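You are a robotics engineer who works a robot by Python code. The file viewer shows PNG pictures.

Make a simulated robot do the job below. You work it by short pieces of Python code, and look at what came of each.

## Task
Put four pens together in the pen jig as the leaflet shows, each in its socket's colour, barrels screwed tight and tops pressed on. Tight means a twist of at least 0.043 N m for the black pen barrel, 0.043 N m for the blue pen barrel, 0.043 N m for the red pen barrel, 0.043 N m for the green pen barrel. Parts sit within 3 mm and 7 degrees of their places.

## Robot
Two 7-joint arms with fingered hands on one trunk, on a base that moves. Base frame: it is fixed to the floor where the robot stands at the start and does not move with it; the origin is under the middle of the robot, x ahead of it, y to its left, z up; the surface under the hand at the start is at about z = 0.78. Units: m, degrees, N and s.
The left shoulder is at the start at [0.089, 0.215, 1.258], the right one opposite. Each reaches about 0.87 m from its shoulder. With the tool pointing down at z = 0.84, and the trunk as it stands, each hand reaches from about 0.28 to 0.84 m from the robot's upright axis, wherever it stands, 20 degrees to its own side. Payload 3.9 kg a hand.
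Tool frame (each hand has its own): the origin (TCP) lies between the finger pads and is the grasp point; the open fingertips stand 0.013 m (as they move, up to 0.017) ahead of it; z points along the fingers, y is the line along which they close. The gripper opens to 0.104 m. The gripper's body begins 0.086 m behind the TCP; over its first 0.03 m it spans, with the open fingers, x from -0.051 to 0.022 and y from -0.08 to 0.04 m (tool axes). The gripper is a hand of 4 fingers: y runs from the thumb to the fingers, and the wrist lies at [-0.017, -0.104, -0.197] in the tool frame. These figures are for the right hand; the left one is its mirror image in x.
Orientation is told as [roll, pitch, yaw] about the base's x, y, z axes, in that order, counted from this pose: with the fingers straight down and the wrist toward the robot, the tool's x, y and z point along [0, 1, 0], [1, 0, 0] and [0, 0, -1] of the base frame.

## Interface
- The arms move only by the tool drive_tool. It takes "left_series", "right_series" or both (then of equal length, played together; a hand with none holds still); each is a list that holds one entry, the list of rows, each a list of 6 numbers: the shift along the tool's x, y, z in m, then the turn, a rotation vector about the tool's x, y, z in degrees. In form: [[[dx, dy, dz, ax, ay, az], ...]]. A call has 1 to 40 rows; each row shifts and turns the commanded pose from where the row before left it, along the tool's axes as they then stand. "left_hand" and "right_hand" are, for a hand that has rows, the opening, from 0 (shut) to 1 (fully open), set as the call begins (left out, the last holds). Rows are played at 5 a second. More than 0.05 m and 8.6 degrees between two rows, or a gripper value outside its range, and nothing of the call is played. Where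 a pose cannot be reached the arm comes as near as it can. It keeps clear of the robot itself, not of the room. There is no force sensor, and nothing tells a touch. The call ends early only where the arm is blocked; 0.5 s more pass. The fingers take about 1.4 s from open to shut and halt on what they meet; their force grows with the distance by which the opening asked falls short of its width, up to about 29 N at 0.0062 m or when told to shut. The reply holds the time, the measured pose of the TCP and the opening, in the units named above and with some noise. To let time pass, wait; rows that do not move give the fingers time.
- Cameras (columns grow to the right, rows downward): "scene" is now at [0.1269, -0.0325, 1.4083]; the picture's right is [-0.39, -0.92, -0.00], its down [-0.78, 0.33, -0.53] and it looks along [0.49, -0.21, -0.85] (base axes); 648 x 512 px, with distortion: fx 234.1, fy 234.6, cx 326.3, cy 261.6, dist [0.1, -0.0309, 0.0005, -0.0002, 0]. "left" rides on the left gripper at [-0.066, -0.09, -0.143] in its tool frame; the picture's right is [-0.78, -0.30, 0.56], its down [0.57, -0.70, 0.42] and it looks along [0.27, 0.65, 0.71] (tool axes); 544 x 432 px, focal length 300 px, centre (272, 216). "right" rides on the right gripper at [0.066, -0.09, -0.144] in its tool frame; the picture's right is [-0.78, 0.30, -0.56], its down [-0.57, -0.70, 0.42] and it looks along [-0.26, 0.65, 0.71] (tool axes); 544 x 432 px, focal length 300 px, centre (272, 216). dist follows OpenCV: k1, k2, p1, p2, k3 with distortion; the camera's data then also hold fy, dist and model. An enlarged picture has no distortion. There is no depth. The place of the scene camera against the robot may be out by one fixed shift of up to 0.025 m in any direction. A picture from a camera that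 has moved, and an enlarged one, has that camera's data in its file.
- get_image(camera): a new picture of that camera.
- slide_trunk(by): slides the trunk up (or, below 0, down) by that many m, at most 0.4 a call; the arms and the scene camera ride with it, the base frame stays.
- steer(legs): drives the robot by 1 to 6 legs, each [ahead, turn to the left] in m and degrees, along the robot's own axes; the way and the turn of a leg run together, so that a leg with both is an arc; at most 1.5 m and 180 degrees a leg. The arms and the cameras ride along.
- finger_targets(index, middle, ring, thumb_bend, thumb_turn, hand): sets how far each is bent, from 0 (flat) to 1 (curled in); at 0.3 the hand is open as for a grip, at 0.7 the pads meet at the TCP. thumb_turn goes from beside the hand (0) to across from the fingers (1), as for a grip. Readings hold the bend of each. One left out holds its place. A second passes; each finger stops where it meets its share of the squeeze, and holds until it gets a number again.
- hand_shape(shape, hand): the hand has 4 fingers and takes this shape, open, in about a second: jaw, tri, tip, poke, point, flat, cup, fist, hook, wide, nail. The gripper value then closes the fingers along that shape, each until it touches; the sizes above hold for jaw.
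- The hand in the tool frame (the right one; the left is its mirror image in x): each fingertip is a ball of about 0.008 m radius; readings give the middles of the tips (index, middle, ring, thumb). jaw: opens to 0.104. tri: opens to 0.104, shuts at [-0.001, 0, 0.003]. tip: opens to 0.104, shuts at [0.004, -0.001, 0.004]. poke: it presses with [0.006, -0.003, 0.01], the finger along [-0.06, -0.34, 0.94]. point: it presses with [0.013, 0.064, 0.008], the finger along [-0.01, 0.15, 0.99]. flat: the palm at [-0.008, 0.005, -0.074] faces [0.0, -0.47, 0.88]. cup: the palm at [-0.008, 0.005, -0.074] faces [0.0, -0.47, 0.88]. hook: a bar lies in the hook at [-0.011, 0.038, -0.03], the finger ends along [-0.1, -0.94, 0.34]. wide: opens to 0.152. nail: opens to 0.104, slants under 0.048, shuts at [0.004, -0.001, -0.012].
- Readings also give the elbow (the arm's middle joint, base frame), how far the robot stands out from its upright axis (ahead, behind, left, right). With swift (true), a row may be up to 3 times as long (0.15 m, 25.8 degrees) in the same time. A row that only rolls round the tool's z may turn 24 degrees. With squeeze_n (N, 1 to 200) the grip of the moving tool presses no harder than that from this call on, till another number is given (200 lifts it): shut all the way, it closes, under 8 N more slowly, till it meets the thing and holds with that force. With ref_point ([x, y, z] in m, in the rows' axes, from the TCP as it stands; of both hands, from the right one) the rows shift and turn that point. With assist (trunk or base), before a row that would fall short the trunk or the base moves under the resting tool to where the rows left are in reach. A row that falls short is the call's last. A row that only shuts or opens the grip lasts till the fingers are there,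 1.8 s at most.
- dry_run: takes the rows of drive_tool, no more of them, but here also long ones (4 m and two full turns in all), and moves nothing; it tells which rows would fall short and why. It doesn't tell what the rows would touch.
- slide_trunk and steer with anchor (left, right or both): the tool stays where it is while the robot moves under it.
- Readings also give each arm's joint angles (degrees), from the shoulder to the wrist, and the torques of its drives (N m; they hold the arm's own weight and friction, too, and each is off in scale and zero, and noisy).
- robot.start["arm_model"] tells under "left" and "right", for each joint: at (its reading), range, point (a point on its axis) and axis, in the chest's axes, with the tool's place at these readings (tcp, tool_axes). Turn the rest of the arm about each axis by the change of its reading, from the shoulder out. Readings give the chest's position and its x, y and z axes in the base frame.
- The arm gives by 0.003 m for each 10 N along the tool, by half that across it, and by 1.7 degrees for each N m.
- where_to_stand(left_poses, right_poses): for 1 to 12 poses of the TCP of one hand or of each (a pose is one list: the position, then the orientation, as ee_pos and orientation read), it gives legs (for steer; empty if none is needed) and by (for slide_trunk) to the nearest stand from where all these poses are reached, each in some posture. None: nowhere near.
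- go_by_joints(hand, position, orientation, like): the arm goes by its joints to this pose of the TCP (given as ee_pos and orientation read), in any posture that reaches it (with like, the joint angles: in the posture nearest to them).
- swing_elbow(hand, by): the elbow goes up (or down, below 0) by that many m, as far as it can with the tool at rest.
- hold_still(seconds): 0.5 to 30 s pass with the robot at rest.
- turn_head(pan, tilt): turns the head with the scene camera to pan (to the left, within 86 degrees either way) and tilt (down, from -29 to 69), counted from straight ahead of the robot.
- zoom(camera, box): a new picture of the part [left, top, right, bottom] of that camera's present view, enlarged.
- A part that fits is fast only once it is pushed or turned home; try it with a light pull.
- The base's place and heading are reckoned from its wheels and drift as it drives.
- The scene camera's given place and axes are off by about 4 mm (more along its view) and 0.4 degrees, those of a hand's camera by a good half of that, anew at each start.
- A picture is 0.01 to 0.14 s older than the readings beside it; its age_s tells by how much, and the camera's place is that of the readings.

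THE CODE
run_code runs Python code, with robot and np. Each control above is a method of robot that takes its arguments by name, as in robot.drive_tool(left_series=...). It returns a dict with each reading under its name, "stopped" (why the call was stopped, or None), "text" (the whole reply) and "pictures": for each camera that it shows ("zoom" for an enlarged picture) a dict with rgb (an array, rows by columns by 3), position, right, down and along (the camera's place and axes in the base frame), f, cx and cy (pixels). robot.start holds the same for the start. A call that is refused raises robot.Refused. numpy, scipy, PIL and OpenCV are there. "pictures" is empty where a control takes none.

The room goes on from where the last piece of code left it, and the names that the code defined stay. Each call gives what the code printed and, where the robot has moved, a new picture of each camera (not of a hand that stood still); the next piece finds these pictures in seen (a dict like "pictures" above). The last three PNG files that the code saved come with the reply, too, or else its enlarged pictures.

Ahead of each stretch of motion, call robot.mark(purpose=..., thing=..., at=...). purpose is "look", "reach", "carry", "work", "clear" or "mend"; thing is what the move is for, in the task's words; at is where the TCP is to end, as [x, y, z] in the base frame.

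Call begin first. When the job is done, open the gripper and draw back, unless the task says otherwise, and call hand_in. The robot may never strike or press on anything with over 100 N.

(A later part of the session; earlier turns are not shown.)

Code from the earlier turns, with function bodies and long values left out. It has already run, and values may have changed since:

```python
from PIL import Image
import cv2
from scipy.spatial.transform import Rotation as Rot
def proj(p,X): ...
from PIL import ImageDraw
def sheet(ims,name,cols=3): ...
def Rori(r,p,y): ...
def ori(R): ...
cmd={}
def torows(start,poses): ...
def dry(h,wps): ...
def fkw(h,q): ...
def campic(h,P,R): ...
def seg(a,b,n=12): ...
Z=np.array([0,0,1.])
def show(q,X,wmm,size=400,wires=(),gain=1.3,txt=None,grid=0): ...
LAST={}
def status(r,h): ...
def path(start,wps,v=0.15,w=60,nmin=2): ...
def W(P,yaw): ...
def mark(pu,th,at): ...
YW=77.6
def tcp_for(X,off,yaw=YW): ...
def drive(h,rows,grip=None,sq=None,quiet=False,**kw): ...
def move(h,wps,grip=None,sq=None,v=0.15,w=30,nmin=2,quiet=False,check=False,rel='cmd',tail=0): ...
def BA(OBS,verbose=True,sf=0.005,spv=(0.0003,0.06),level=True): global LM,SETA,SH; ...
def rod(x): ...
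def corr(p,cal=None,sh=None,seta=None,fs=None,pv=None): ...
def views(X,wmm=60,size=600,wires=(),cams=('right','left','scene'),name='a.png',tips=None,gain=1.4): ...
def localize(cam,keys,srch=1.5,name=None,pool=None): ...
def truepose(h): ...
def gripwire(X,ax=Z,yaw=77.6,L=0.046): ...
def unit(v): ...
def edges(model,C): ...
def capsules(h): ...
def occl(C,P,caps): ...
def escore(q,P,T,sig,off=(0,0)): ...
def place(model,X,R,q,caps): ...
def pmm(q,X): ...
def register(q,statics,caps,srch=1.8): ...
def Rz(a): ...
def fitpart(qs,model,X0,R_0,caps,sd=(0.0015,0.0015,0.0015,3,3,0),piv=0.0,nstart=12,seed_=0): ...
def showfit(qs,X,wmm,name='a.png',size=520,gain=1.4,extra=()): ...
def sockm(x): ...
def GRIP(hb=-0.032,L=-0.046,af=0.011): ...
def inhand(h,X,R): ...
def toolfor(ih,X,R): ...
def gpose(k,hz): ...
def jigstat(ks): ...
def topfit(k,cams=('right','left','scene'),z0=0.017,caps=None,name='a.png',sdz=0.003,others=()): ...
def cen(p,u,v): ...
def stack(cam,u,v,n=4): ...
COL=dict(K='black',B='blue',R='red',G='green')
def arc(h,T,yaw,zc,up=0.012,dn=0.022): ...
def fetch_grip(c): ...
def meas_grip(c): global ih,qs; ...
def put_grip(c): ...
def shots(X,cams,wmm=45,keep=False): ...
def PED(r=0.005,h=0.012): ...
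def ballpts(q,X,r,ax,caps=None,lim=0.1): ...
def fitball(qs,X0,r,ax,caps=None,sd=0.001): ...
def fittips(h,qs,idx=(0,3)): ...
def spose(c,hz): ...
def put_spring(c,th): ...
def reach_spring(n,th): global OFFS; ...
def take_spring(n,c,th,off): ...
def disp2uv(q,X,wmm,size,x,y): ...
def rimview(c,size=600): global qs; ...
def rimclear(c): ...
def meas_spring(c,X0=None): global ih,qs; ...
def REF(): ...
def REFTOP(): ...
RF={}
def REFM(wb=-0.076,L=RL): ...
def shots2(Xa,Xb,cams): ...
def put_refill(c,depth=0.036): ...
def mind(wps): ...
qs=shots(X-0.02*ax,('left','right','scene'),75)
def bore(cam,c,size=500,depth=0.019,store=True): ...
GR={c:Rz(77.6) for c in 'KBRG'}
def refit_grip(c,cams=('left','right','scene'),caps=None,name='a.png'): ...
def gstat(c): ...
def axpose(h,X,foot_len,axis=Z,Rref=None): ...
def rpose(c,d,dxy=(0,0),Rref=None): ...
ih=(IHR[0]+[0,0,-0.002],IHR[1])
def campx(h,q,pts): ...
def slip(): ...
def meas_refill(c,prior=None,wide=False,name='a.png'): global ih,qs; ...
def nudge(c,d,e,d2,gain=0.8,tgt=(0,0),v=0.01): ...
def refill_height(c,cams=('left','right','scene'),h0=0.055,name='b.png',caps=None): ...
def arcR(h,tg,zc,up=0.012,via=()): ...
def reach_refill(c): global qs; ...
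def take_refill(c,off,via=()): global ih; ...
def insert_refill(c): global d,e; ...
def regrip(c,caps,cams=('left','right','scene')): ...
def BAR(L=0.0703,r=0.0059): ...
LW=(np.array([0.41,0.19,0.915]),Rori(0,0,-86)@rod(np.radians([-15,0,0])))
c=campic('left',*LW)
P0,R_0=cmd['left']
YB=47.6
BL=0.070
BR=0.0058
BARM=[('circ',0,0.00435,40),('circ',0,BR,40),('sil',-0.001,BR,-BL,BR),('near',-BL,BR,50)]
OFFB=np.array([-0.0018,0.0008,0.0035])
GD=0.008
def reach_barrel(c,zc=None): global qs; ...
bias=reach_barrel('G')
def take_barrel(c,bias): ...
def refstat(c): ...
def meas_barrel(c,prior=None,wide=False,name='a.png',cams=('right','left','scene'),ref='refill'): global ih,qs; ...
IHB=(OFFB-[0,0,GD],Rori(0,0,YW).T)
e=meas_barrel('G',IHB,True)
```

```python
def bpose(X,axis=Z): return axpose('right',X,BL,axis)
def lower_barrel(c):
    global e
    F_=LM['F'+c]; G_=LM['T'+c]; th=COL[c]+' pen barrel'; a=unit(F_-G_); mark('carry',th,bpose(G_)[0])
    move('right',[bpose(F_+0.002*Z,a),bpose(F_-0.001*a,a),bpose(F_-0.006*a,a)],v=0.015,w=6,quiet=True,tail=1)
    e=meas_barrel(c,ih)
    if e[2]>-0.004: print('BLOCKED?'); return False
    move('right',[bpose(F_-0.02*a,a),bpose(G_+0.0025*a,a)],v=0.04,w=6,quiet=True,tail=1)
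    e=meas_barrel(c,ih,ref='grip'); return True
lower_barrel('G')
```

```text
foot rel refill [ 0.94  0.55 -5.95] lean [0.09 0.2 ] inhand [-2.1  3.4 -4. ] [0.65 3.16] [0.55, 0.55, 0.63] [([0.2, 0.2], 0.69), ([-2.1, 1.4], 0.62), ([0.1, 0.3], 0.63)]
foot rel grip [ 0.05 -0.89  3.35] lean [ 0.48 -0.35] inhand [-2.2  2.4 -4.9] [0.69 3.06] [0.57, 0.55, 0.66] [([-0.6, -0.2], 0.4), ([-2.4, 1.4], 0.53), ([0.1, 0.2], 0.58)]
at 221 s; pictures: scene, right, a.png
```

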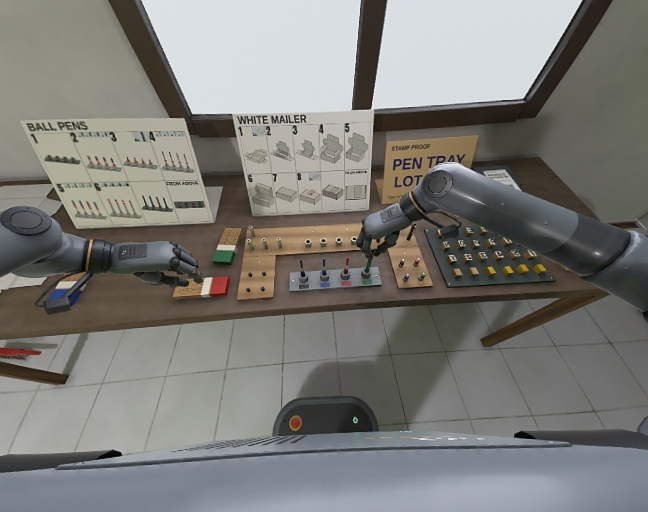

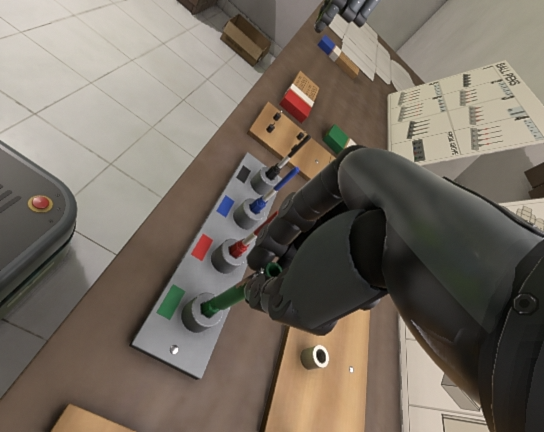

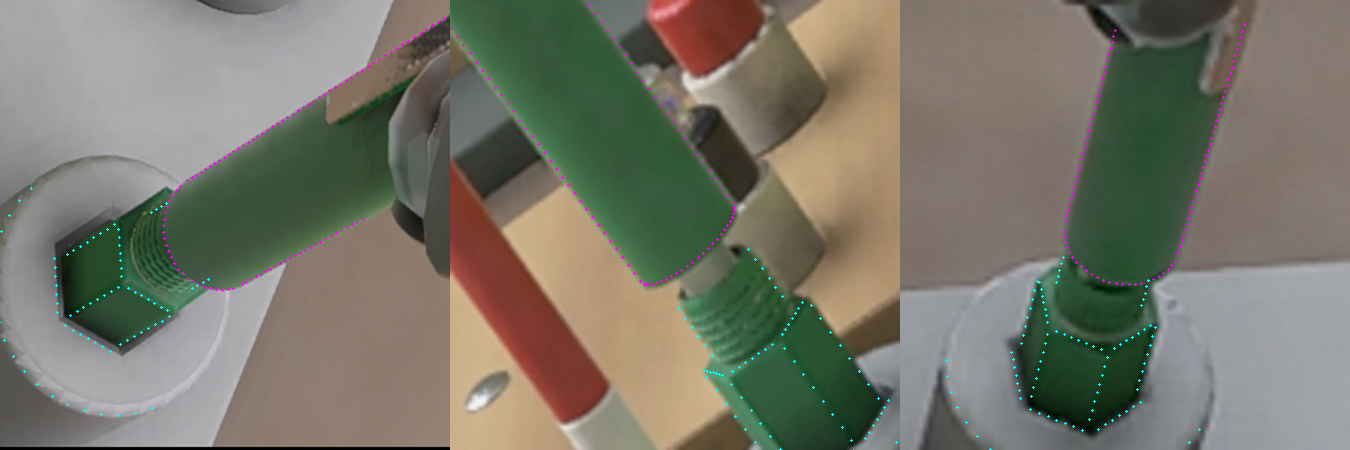

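```python
def bnudge(e,z2,gain=0.8,v=0.008):
    P,R=cmd['right']; s_=-gain*e*[1,1,0]; dz=z2-e[2]
    move('right',[(P+s_+Z*max(-0.0007,dz/3),R),(P+s_+Z*dz,R)],v=v,quiet=True,tail=1,nmin=3)
def bslip():
    P,R=cmd['right']; Xs=P+R@ih[0]; a=R@ih[1]@Z; return campx('right',qs[0],[Xs,Xs-BL*a]).ravel().round(2)
print(bslip())
bnudge(e,0.0008); e=meas_barrel('G',ih,ref='grip'); print(bslip())
bnudge(e,-0.0035,gain=0.6); e=meas_barrel('G',ih,ref='grip'); print(bslip(),LAST['right']['right_fingertips'])
```

```text
[  1.41  33.31 -30.28  51.87]
foot rel grip [-0.64  1.01  0.26] lean [ 0.5  -0.47] inhand [-1.4  3.3 -4.3] [0.65 2.95] [0.57, 0.53, 0.65] [([0.6, -0.0], 0.42), ([-2.3, 1.5], 0.53), ([0.3, 0.0], 0.57)]
[  1.59  33.24 -30.1   51.83]
foot rel grip [-0.28 -0.3  -4.51] lean [ 0.62 -0.21] inhand [-1.6  2.9 -3.3] [0.58 3.23] [0.6, 0.54, 0.61] [([-1.2, 0.8], 0.45), ([-2.3, 1.5], 0.54), ([0.2, 0.4], 0.55)]
[  1.45  33.33 -30.57  52.07] [[0.007, 0.0081, 0.0037], [-0.0103, 0.0076, 0.0024], [-0.0298, -0.0042, -0.0646], [-0.0002, -0.0112, 0.0022]]
at 223 s; pictures: scene, right, a.png
```

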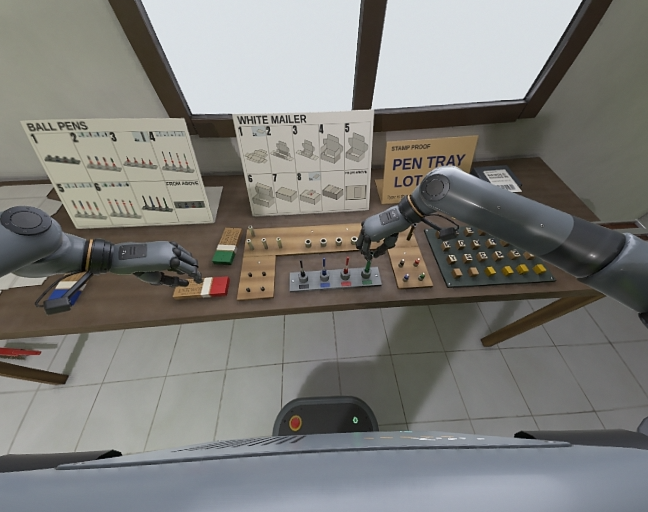

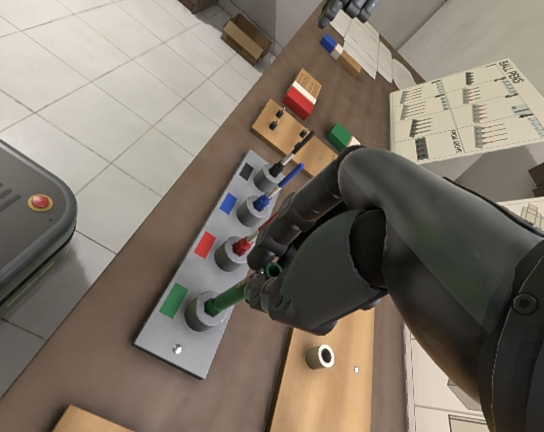

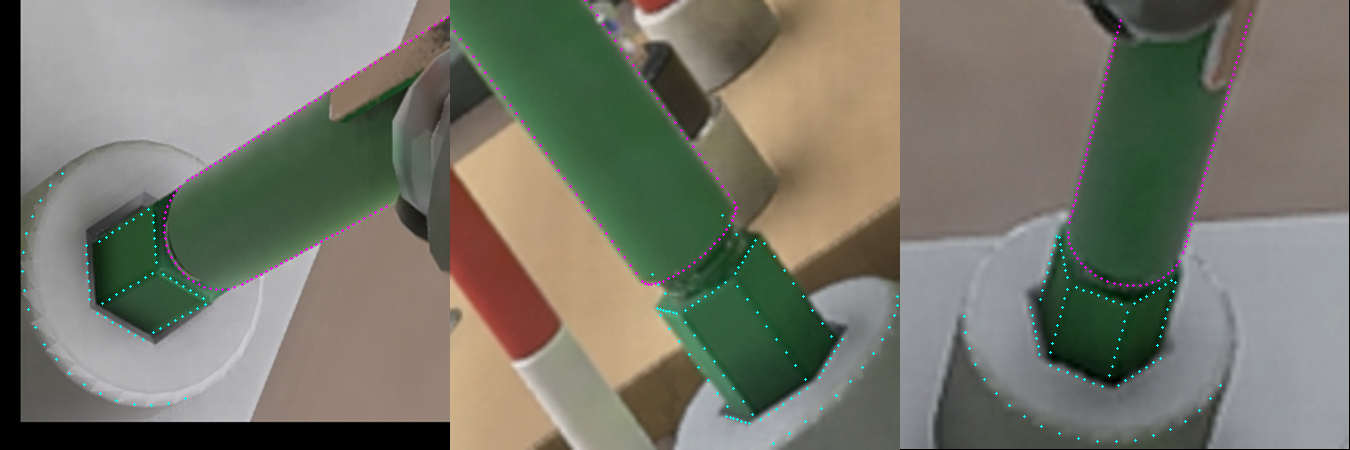

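```python
bnudge(e,e[2]-0.0016,gain=0.3); e=meas_barrel('G',ih,ref='grip'); print(bslip(),LAST['right']['right_fingertips'])
```

```text
foot rel grip [-0.39 -0.05 -4.37] lean [ 0.63 -0.35] inhand [-1.4  2.9 -5.1] [0.54 3.1 ] [0.54, 0.56, 0.58] [([-0.8, 0.9], 0.42), ([-2.4, 1.7], 0.55), ([0.0, 0.4], 0.55)]
[  1.47  33.3  -30.42  51.98] [[0.0072, 0.0069, 0.0026], [-0.0103, 0.0076, 0.0024], [-0.0298, -0.0042, -0.0646], [-0.0002, -0.0112, 0.0022]]
at 224 s; pictures: scene, a.png
```

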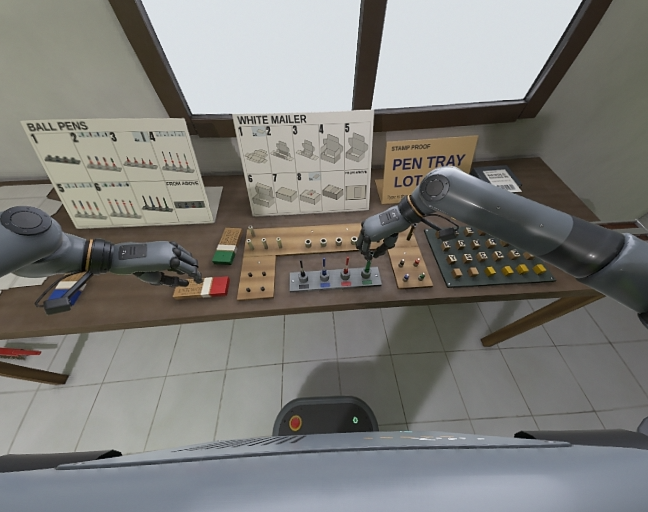

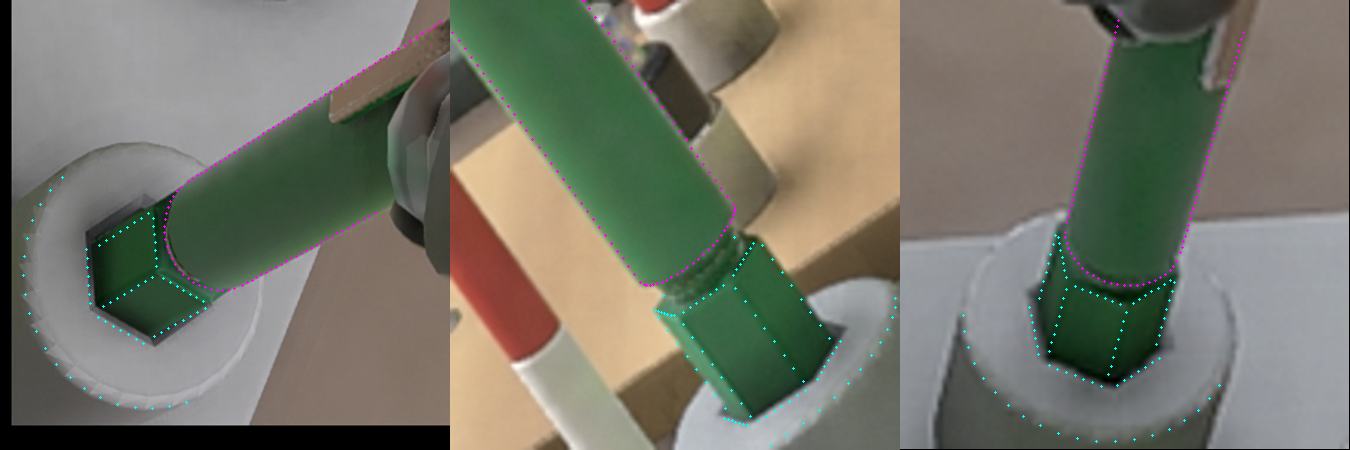

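```python
def twistposes(start,X,ang,dz,step=11,ramp=2):
    P,R=start; n=int(np.ceil(abs(ang)/step))+ramp
    w=np.minimum(np.minimum(np.arange(1,n+1),np.arange(n,0,-1))/(ramp+1),1); s_=np.cumsum(w)/w.sum()
    return [(X+Rz(ang*t)@(P-X)+dz*t*Z,Rz(ang*t)@R) for t in s_]
def twist(X,ang,dz,step=11,grip=None,sq=None,quiet=True,pre=0):
    rows=[[0.]*6]*pre+torows(cmd['right'],twistposes(cmd['right'],X,ang,dz,step))
    t=robot.dry_run(right_series=[rows])['text']; assert t.startswith('every row'),t
    return drive('right',rows,grip,sq,quiet,swift=True)
P,R=cmd['right']; X=P+R@np.array([-0.0017,0.0022,0.003])
mark('work','green pen barrel',P)
r=twist(X,-135,-0.0006,quiet=False)
def clipdir(qs,Xs,Rs,caps):
    """azimuth of the clip, by its edges"""
    out=[]
    for az in np.arange(0,360,4.):
        n=np.array([np.cos(np.radians(az)),np.sin(np.radians(az)),0]); t=np.array([-n[1],n[0],0]); s_=0
        for q in qs:
            if n@unit((q['position']-Xs)*[1,1,0])<-0.25: continue
            P_=np.vstack([seg(n*0.0072+t*sg*0.0015-0.008*Z,n*0.0072+t*sg*0.0015-0.035*Z,24) for sg in(-1,1)])@Rs.T+Xs
            ok=~occl(q['position'],P_,caps)
            if ok.sum()>5: s_+=np.sum(escore(q,P_[ok],np.tile(Rs@Z,(ok.sum(),1)),0.8)-0.3)
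        out.append((s_,az))
    return max(out)
e=meas_barrel('G',ih,ref='grip'); P,R=cmd['right']; print('clip',clipdir(qs,P+R@ih[0],Rot.align_vectors([R@ih[1]@Z],[Z])[0].as_matrix(),capsules('right')),'expected',(167.6+30-135)%360)
```

```text
right P [ 0.3673 -0.2422  0.8942] ori [  1.09  -3.28 -57.58] w 0.0034 t 227.5 stop None
  tips [[0.0071, 0.007, 0.0037], [-0.0103, 0.0076, 0.0024], [-0.0298, -0.0042, -0.0646], [0.0003, -0.0116, 0.0034]] bend [0.7, 0.7, 1.0, 0.68, 1.0] q [17.1, 25.0, -48.2, 115.7, -11.6, -109.2, 90.7]
  meas-cmd mm [-0.0673  1.369   0.9586] [-0.06  0.14 -0.11]
foot rel grip [-0.42  0.55 -4.99] lean [0.21 1.49] inhand [-0.4 -0.3 -5.2] [2.21 2.16] [0.57, 0.51, 0.29] [([0.6, -0.6], 0.42), ([-2.4, 1.6], 0.51), ([1.3, -4.5], 0.21)]
clip (np.float32(10.52496), np.float64(52.0)) expected 62.599999999999994
at 228 s; pictures: scene, right, a.png
```

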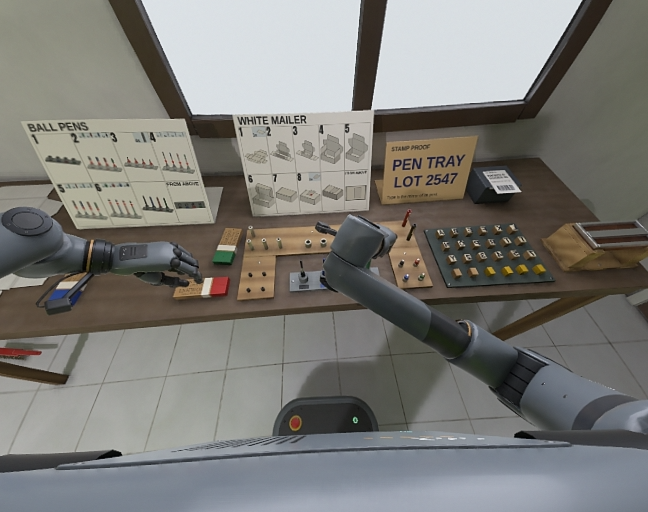

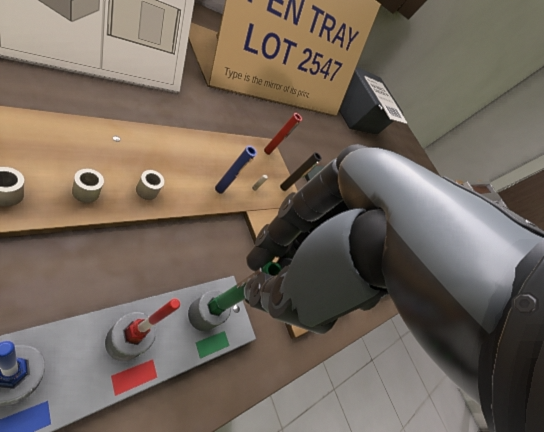

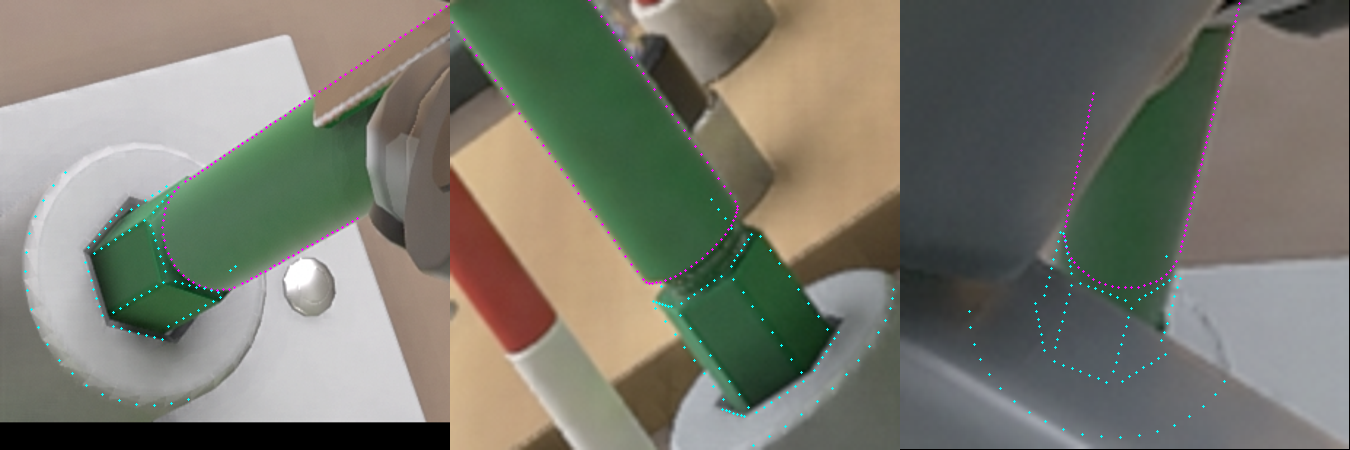

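```python
OFFT=np.array([-0.0018,0.0010,0.0035])
def back(c,ztop,yaw=160):
    """open and swing back about the pen's axis, ending upright and centred"""
    P,R=cmd['right']; y0=ori(R)[2]; A_=np.r_[LM['H'+c][:2],ztop-GD]
    ps=twistposes((P,R),A_,yaw-y0,0,17); Pe,Re=tcp_for(A_,OFFT,yaw),Rori(0,0,yaw)
    dP=Rz(-(yaw-y0))@(Pe-ps[-1][0]); dR=Rot.from_matrix(ps[-1][1].T@Re).as_rotvec(); out=[]
    for i,(p,r_) in enumerate(ps):
        t=min(1,(i+1)/(0.6*len(ps))); out.append((p+(r_@R.T)@dP*t,r_@rod(dR*t)))
    rows=[[0.]*6]*3+torows(cmd['right'],out)
    t=robot.dry_run(right_series=[rows])['text']; assert t.startswith('every row'),t
    return drive('right',rows,0.26,None,True,swift=True)
HEXM=[('hexnear',-0.008,0.011),('hexv',-0.009,0.011,-0.021)]
def meas_pen(c,foot0=-0.005,cams=('right','left','scene'),name='a.png',caps=None,withtop=False,size=450,sdl=1.5):
    """grip and barrel together: lean and gap"""
    global qs
    caps=capsules('right') if caps is None else caps; k='H'+c; G0=LM[k]+0.0225*Z
    qs=shots2(G0+0.072*Z,G0-0.03*Z,cams)
    for q in qs: register(q,[([('near',0.0008,0.0136,60),('circ',0.0008,0.0136,30),('hexnear',0.0008,0.013),('sil',0,0.0141,-0.022,0.0141),('near',-0.023,0.0141,40)],LM[k],Rz(77.6))],caps+[(G0-0.015*Z,G0+0.06*Z,0.008)],3.2)
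    use=[q for q in qs if q['reg'][1]>0.33]
    m=BARM if not withtop else BARM[2:]
    Xs,Rs=max((fitpart(use,m,G0+(foot0+BL)*Z,np.eye(3),caps,sd=(0.0005,0.0005,0.001,sdl,sdl,0),piv=-0.09,nstart=30,seed_=s_)+(sum(q['psc'][0] for q in use),) for s_ in range(3)),key=lambda t:t[2])[:2]
    Xs,Rs=fitpart(use,m,Xs,Rs,caps,sd=(0.0004,0.0004,0.0005,0.4,0.4,0),piv=-0.04,nstart=4); ps=[q['psc'][0] for q in use]; parts=[q['part'] for q in use]
    foot=Xs-Rs@Z*BL
    Xg,Rg=fitpart(use,HEXM,foot+(G0[2]-foot[2])*Rs@Z,Rs@Rz(77.6),caps,sd=(0.0003,0.0003,0.0005,0.7,0.7,3),piv=-0.008)
    for q,p in zip(use,parts): q['part']=np.vstack([q['part'],p])
    gap=(foot-Xg)@Rs@Z+0.008
    Rb=Rot.align_vectors([Rs@Z],[Z])[0].as_matrix()
    print(c,'barrel top rel socket',((Xs-LM[k])*1e3).round(2),'lean',np.degrees((Rs@Z)[:2]).round(1),'grip top z %.2f'%((Xg-LM[k])[2]*1e3),'gap %.2f'%(gap*1e3),'hex yaw %.1f'%np.degrees(Rot.from_matrix(Rg@Rz(-77.6)).as_rotvec()[2]),'clip',clipdir(use,Xs,Rb,caps),ps,[float(round(q['reg'][1],2)) for q in qs])
    if name: sheet([show(q,G0-0.004*Z,40,size,[w for w in [q.get('part'),q['static']] if w is not None],gain=1.3) for q in qs],name,3)
    return Xs,Rs,gap
mark('work','green pen barrel',cmd['right'][0])
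r=back('G',LM['TG'][2]-0.005+BL); print(r['right_joint angles'],r['right_elbow'])
Xs,Rs,gap=meas_pen('G'); print('in tool',inhand('right',Xs,Rs)[0]*1e3)
```

```text
[61.9, 42.8, -65.3, 87.0, 106.0, -104.1, -118.1] [0.1577, -0.4143, 1.1595]
G barrel top rel socket [ 0.64  1.25 87.62] lean [0.6 0.6] grip top z 22.37 gap 3.25 hex yaw -1.7 clip (np.float32(12.176283), np.float64(52.0)) [0.55, 0.55, 0.16] [0.41, 0.52, 0.64]
in tool [-3.1976  0.8249 -4.7993]
at 233 s; pictures: scene, right, a.png
```

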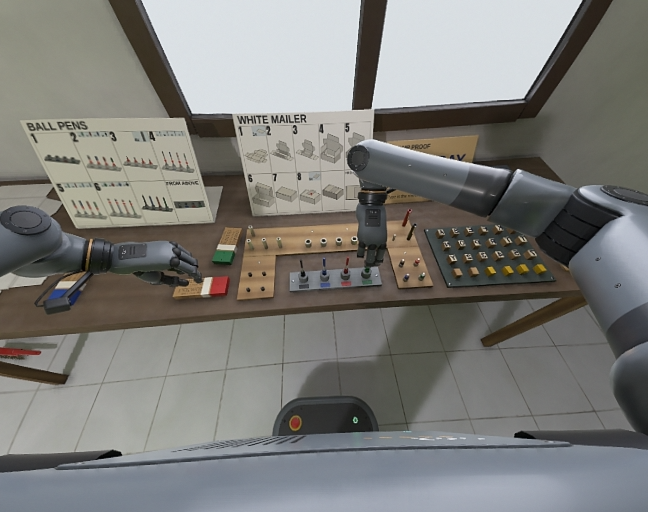

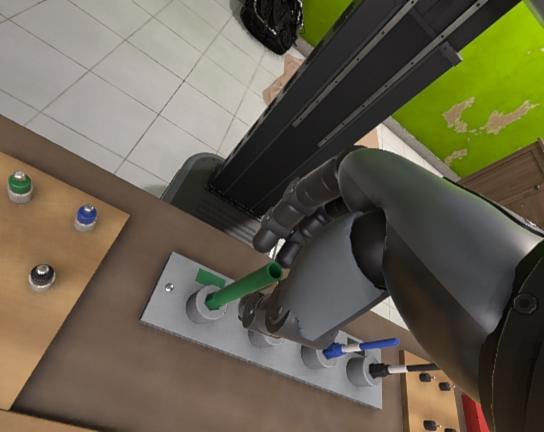

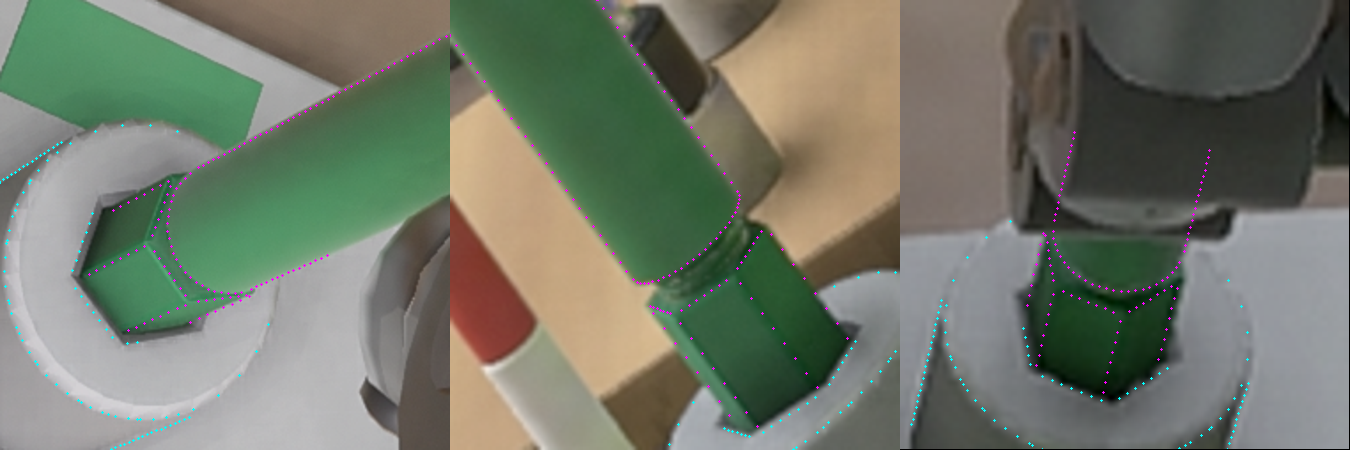

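```python
def stroke(c,ang=-215,dz=-0.0016,sq=10):
    P,R=cmd['right']; A_=np.r_[LM['H'+c][:2],P[2]]
    drive('right',[[0.]*6],grip=0,sq=sq,quiet=True)
    return twist(A_,ang,dz,step=12)
r=stroke('G'); print(r['right_joint angles'],r['right_fingertips'])
Xs,Rs,gap=meas_pen('G',cams=('right','left'),foot0=-0.0055); print('in tool',inhand('right',Xs,Rs)[0]*1e3,'expected clip',(52-215)%360)
```

```text
[27.1, 37.5, -56.3, 119.5, 6.6, -108.7, 101.6] [[0.0081, 0.0104, 0.0045], [-0.0109, 0.0088, 0.0029], [-0.0295, -0.005, -0.0634], [0.0004, -0.0091, 0.0019]]
G barrel top rel socket [ 1.85  0.15 86.92] lean [1.5 0.3] grip top z 22.32 gap 2.62 hex yaw -4.5 clip (np.float32(5.601631), np.float64(56.0)) [0.6, 0.5] [0.37, 0.53]
in tool [-0.2017  1.935  -5.6989] expected clip 197
at 239 s; pictures: scene, right, a.png
```

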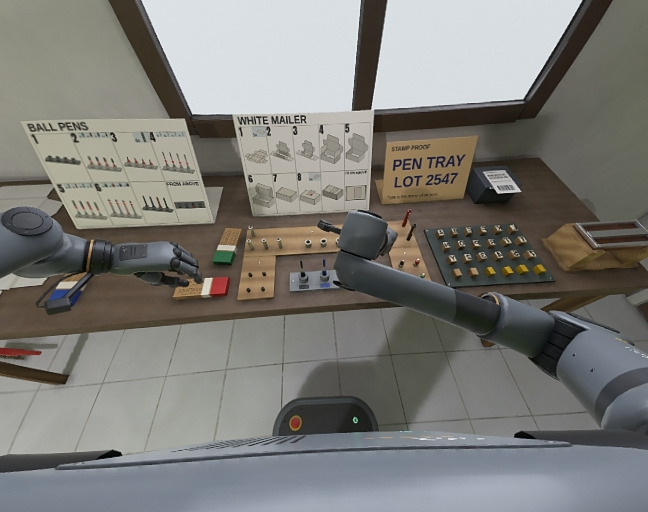

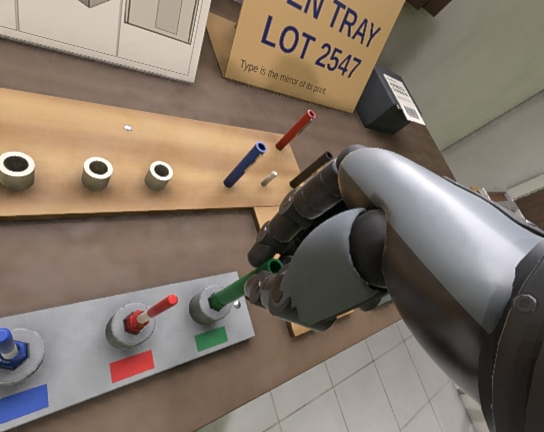

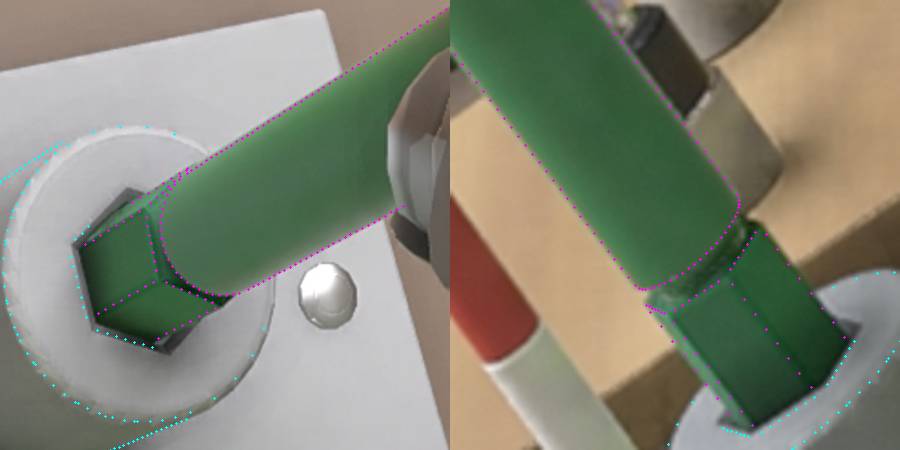

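```python
for i in range(2):
    back('G',Xs[2]); Xb,Rb,gap=meas_pen('G',foot0=Xs[2]-BL-LM['HG'][2]-0.0225,name='b.png'); print('  in tool',inhand('right',Xb,Rb)[0]*1e3)
    assert np.linalg.norm(inhand('right',Xb,Rb)[0][:2]-OFFT[:2])<0.0035
    r=stroke('G'); Xs,Rs,gap=meas_pen('G',cams=('right','left'),foot0=Xb[2]-BL-LM['HG'][2]-0.0232)
```

```text
G barrel top rel socket [ 0.7   0.73 86.71] lean [0.7 0.3] grip top z 22.37 gap 2.34 hex yaw -4.6 clip (np.float32(9.334166), np.float64(160.0)) [0.53, 0.53, 0.17] [0.41, 0.5, 0.64]
  in tool [-2.7284  0.5886 -4.2923]
G barrel top rel socket [-2.86  2.   86.23] lean [-1.6  1.2] grip top z 22.17 gap 2.10 hex yaw -0.6 clip (np.float32(10.85364), np.float64(0.0)) [0.58, 0.52] [0.37, 0.52]
G barrel top rel socket [-1.06  1.1  86.05] lean [-0.7  0.6] grip top z 22.52 gap 1.53 hex yaw -1.4 clip (np.float32(7.1467743), np.float64(40.0)) [0.47, 0.54, 0.14] [0.42, 0.51, 0.65]
  in tool [-2.4718  2.3765 -4.313 ]
G barrel top rel socket [-2.3  -1.64 85.27] lean [-1.2 -1. ] grip top z 22.08 gap 1.22 hex yaw -3.3 clip (np.float32(2.8702085), np.float64(148.0)) [0.57, 0.54] [0.36, 0.52]
at 263 s; pictures: scene, b.png, a.png
```

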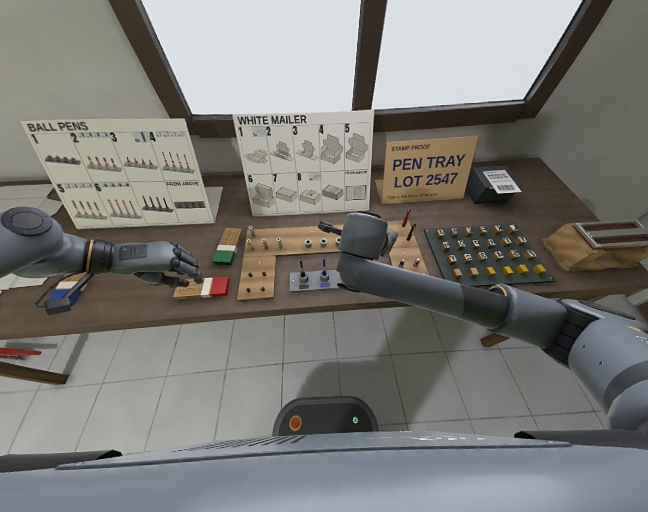

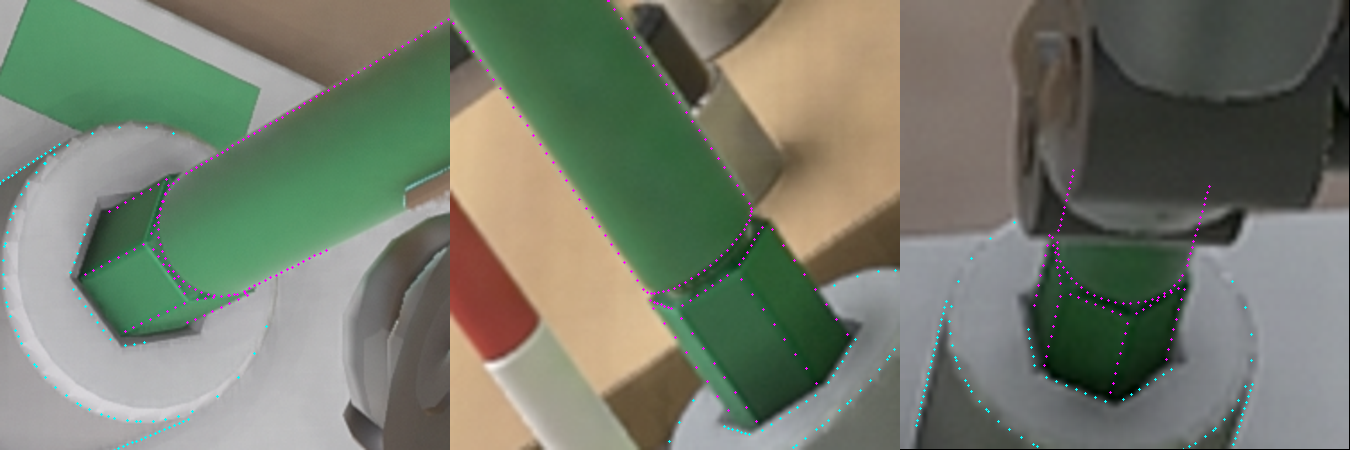

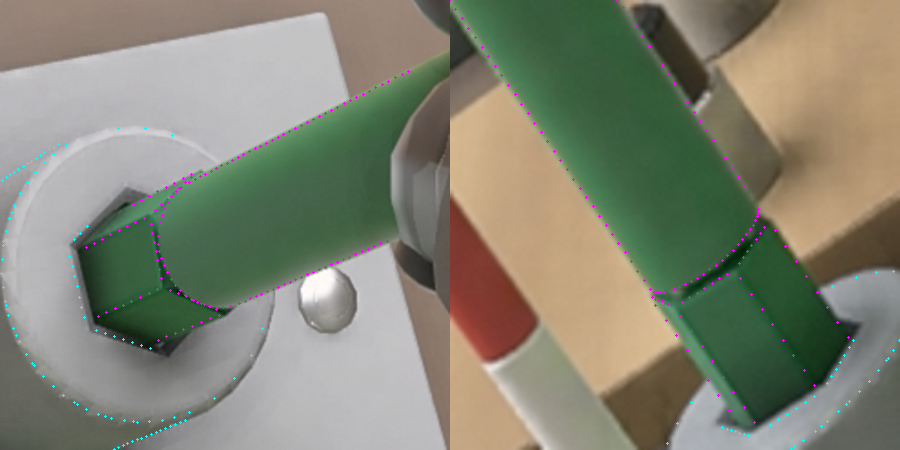

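```python
def unwrap(qs,Xs,Rs,caps=None):
    """barrel surface by azimuth (2 px a degree), one strip per camera"""
    Rb=Rot.align_vectors([Rs@Z],[Z])[0].as_matrix(); az=np.radians(np.arange(0,360,0.4)); zz_=np.linspace(-0.002,-0.046,70); A_,Z_=np.meshgrid(az,zz_)
    P=np.stack([0.0070*np.cos(A_),0.0070*np.sin(A_),Z_],-1).reshape(-1,3)@Rb.T+Xs; N=np.stack([np.cos(A_),np.sin(A_),0*A_],-1).reshape(-1,3); ims=[]
    for q in qs:
        uv=proj(q,P).astype(np.float32).reshape(*A_.shape,2); im=cv2.remap(q['rgb'],uv[...,0],uv[...,1],cv2.INTER_LINEAR)
        im=(255*(im/255.)**0.7*(N@unit((q['position']-Xs)*[1,1,0])>-0.35).reshape(*A_.shape,1)).astype(np.uint8); im=Image.fromarray(im); d=ImageDraw.Draw(im)
        for a in range(0,360,20): d.line([a*2.5,0,a*2.5,4],fill=(255,255,0)); d.text((a*2.5+2,0),str(a),fill=(255,255,0))
        ims.append(im)
    return ims
u0=unwrap(qs,Xs,Rs)
back('G',Xs[2]); Xb,Rb,gap=meas_pen('G',foot0=Xs[2]-BL-LM['HG'][2]-0.0225,name='b.png'); print('  in tool',inhand('right',Xb,Rb)[0]*1e3)
sheet(u0+unwrap(qs[:2],Xb,Rb),'a.png',1)
```

```text
G barrel top rel socket [-2.13 -0.28 85.56] lean [-1.3 -0.3] grip top z 22.38 gap 1.20 hex yaw -3.5 clip (np.float32(8.223521), np.float64(152.0)) [0.48, 0.54, 0.12] [0.42, 0.51, 0.64]
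  in tool [-0.8116  2.905  -4.7853]
at 268 s; pictures: scene, right, b.png, a.png
```

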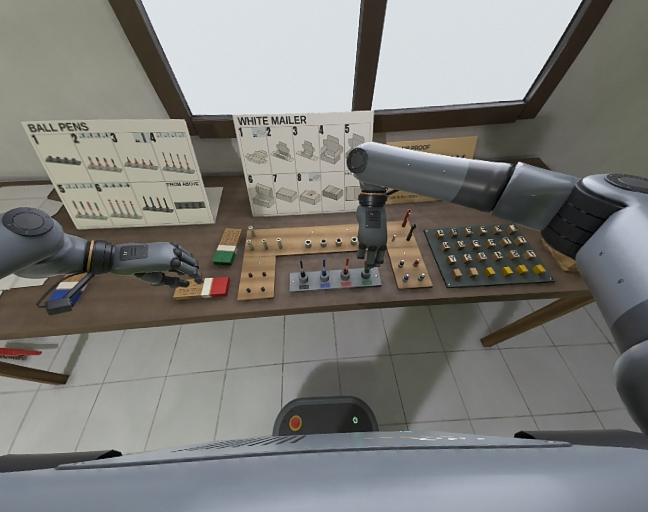

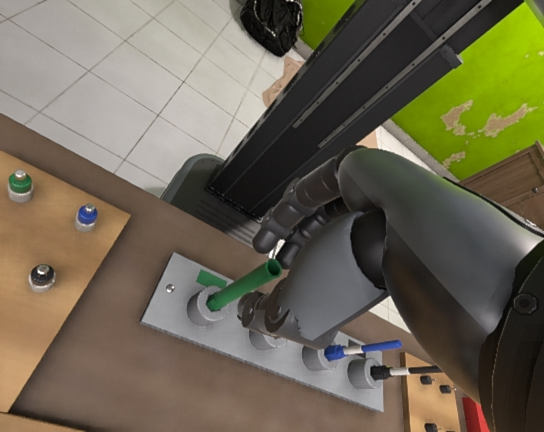

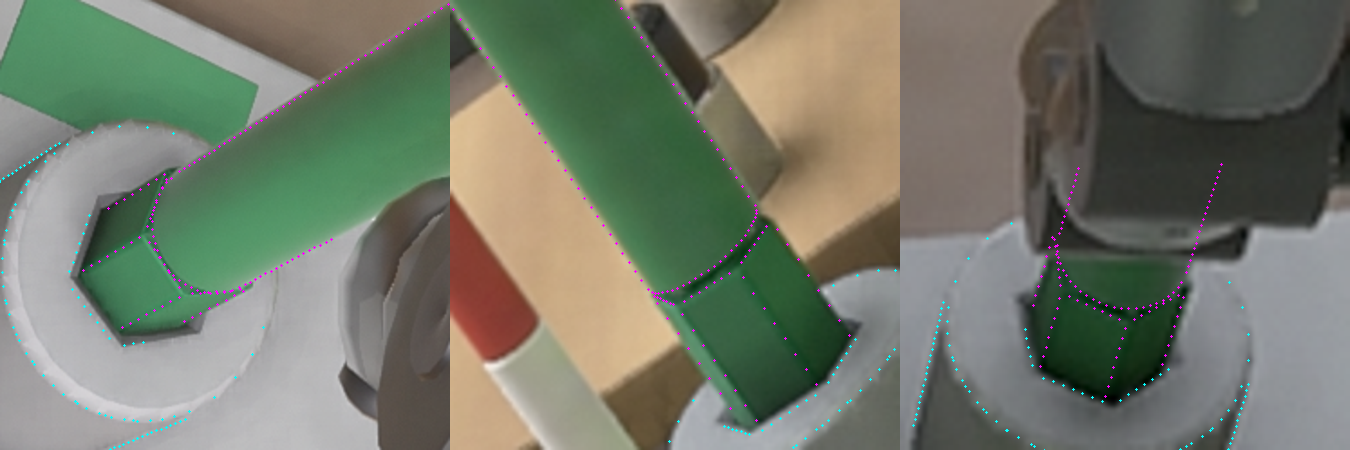

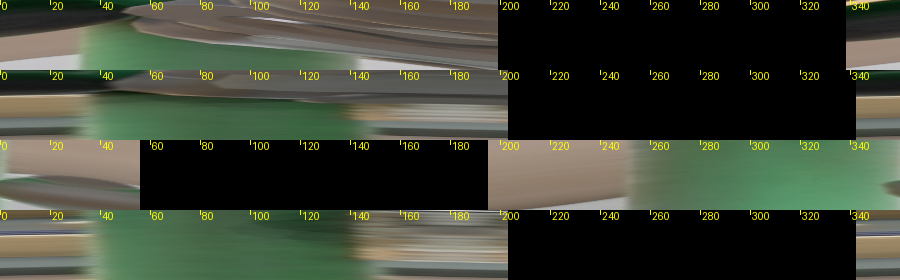

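```python
r=stroke('G',sq=15); print(r['right_joint angles'],r['right_fingertips'],r['right_joint torques'])
Xs,Rs,gap=meas_pen('G',cams=('right','left'),foot0=Xb[2]-BL-LM['HG'][2]-0.0232)
sheet([show(q,Xs-0.025*Z,70,450) for q in qs],'b.png',3)
```

```text
[32.9, 43.0, -62.0, 121.0, 13.6, -106.8, 108.3] [[0.0087, 0.0114, 0.0042], [-0.0111, 0.0011, 0.0035], [-0.0293, -0.005, -0.0648], [0.0002, -0.0051, 0.0022]] [11.08, 2.34, 5.32, 4.89, -1.19, -0.36, 0.01]
G barrel top rel socket [ 3.63 -1.97 84.79] lean [ 2.6 -1. ] grip top z 22.89 gap -0.02 hex yaw -2.1 clip (np.float32(1.6543593), np.float64(152.0)) [0.6, 0.52] [0.37, 0.51]
at 274 s; pictures: scene, right, a.png, b.png
```

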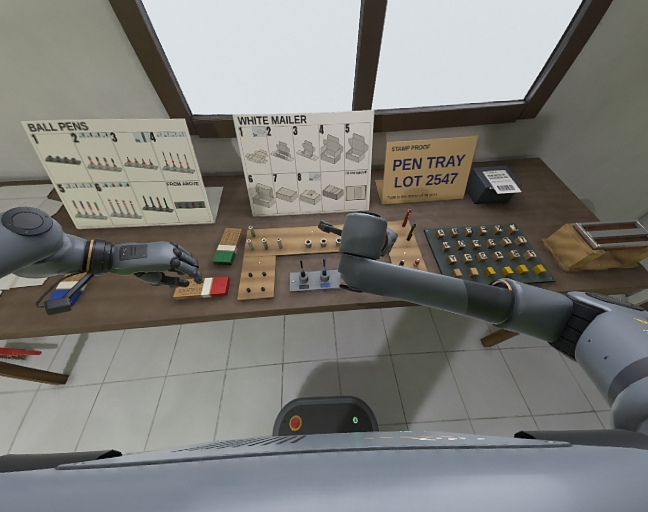

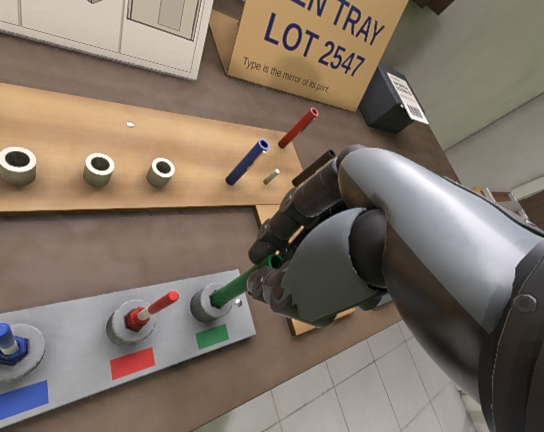

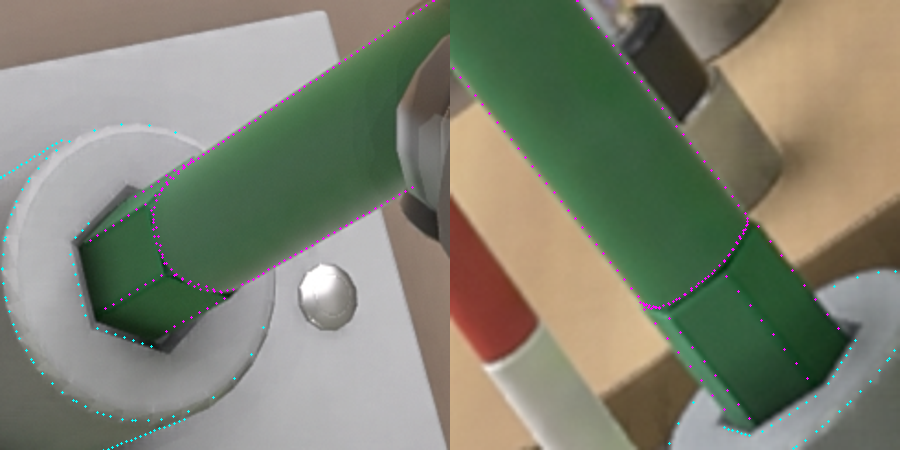

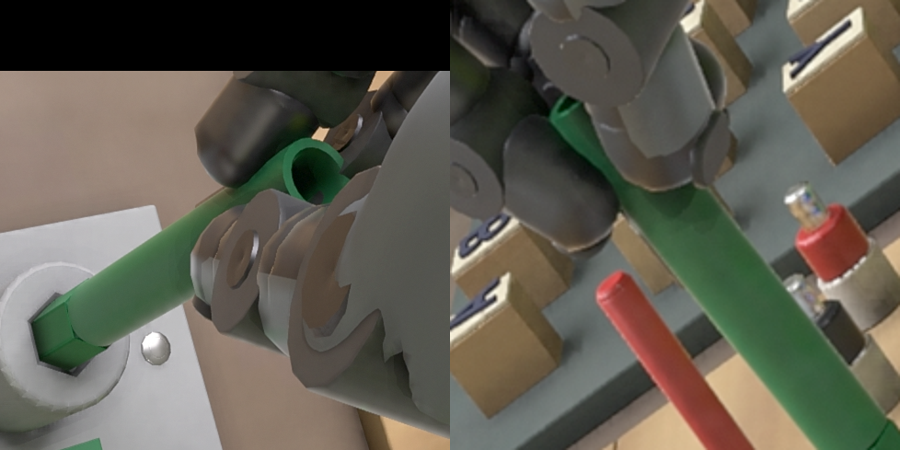

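```python
back('G',Xs[2],yaw=75); Xb,Rb,gap=meas_pen('G',foot0=-0.0077,name=None); print('  in tool',inhand('right',Xb,Rb)[0]*1e3)
sheet(unwrap(qs,Xb,Rb),'a.png',1); sheet([show(q,Xb-0.035*Z,95,450) for q in qs],'b.png',3)
```

```text
G barrel top rel socket [ 1.65  0.06 84.54] lean [1.1 0. ] grip top z 22.82 gap -0.26 hex yaw -3.7 clip (np.float32(5.1376696), np.float64(44.0)) [0.5, 0.53, 0.65] [0.4, 0.52, 0.66]
  in tool [-3.382   1.4843 -4.243 ]
at 279 s; pictures: scene, right, a.png, b.png
```

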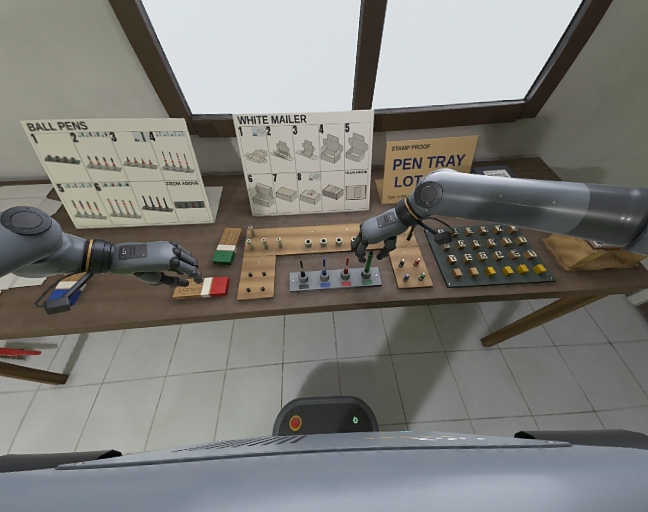

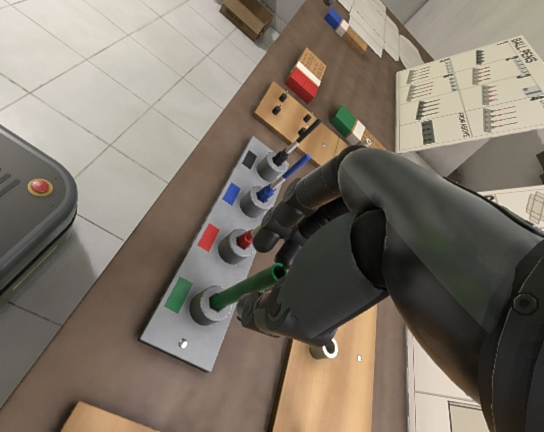

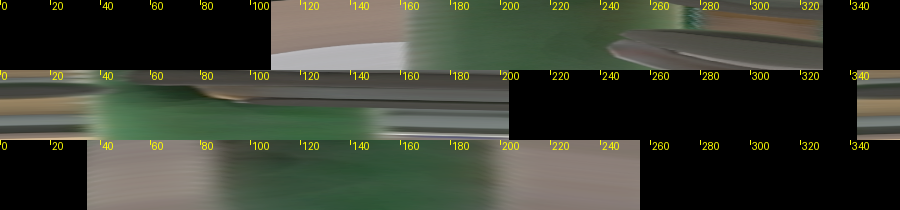

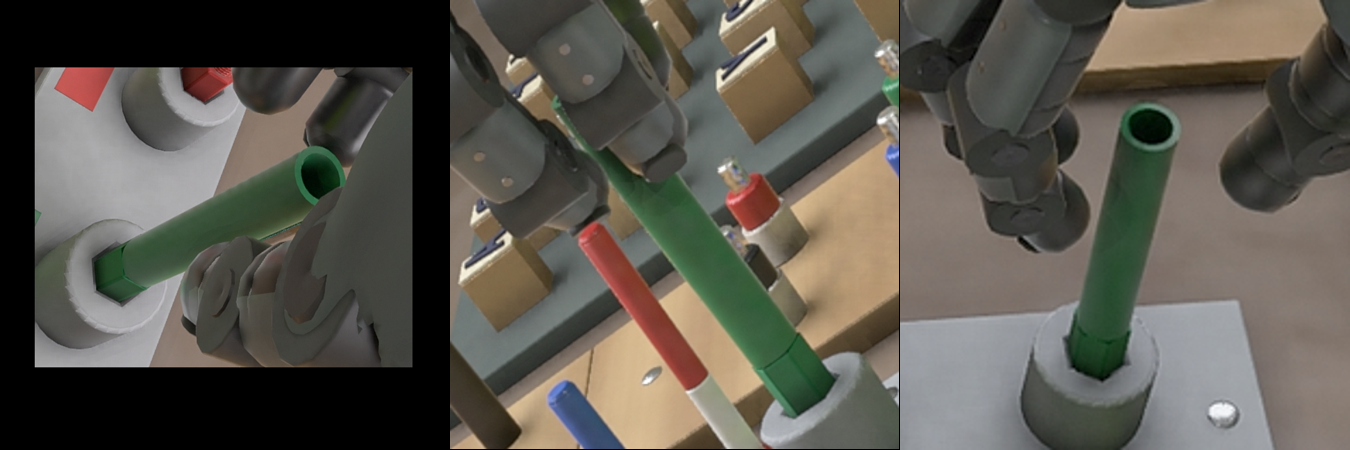

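```python
r=stroke('G',ang=-60,dz=-0.001,sq=15); print(r['right_fingertips'],r['right_joint torques'])
Xs,Rs,gap=meas_pen('G',foot0=-0.0079,name=None,sdl=2); print('  in tool',inhand('right',Xs,Rs)[0]*1e3)
sheet(unwrap(qs,Xs,Rs),'a.png',1); sheet([show(q,Xs-0.035*Z,95,450) for q in qs],'b.png',3)
```

```text
[[0.0066, 0.0055, 0.0028], [-0.0107, 0.0101, 0.0045], [-0.0301, -0.0052, -0.0645], [-0.0006, -0.0074, 0.003]] [10.26, 5.06, 6.32, 3.82, -0.77, 0.36, 0.04]
G barrel top rel socket [ 2.43  0.7  84.61] lean [1.9 0.3] grip top z 22.27 gap 0.36 hex yaw -3.2 clip (np.float32(0.68038845), np.float64(208.0)) [0.5, 0.5, 0.6] [0.49, 0.51, 0.66]
  in tool [-1.7471  3.5262 -5.3128]
at 282 s; pictures: scene, right, a.png, b.png
```

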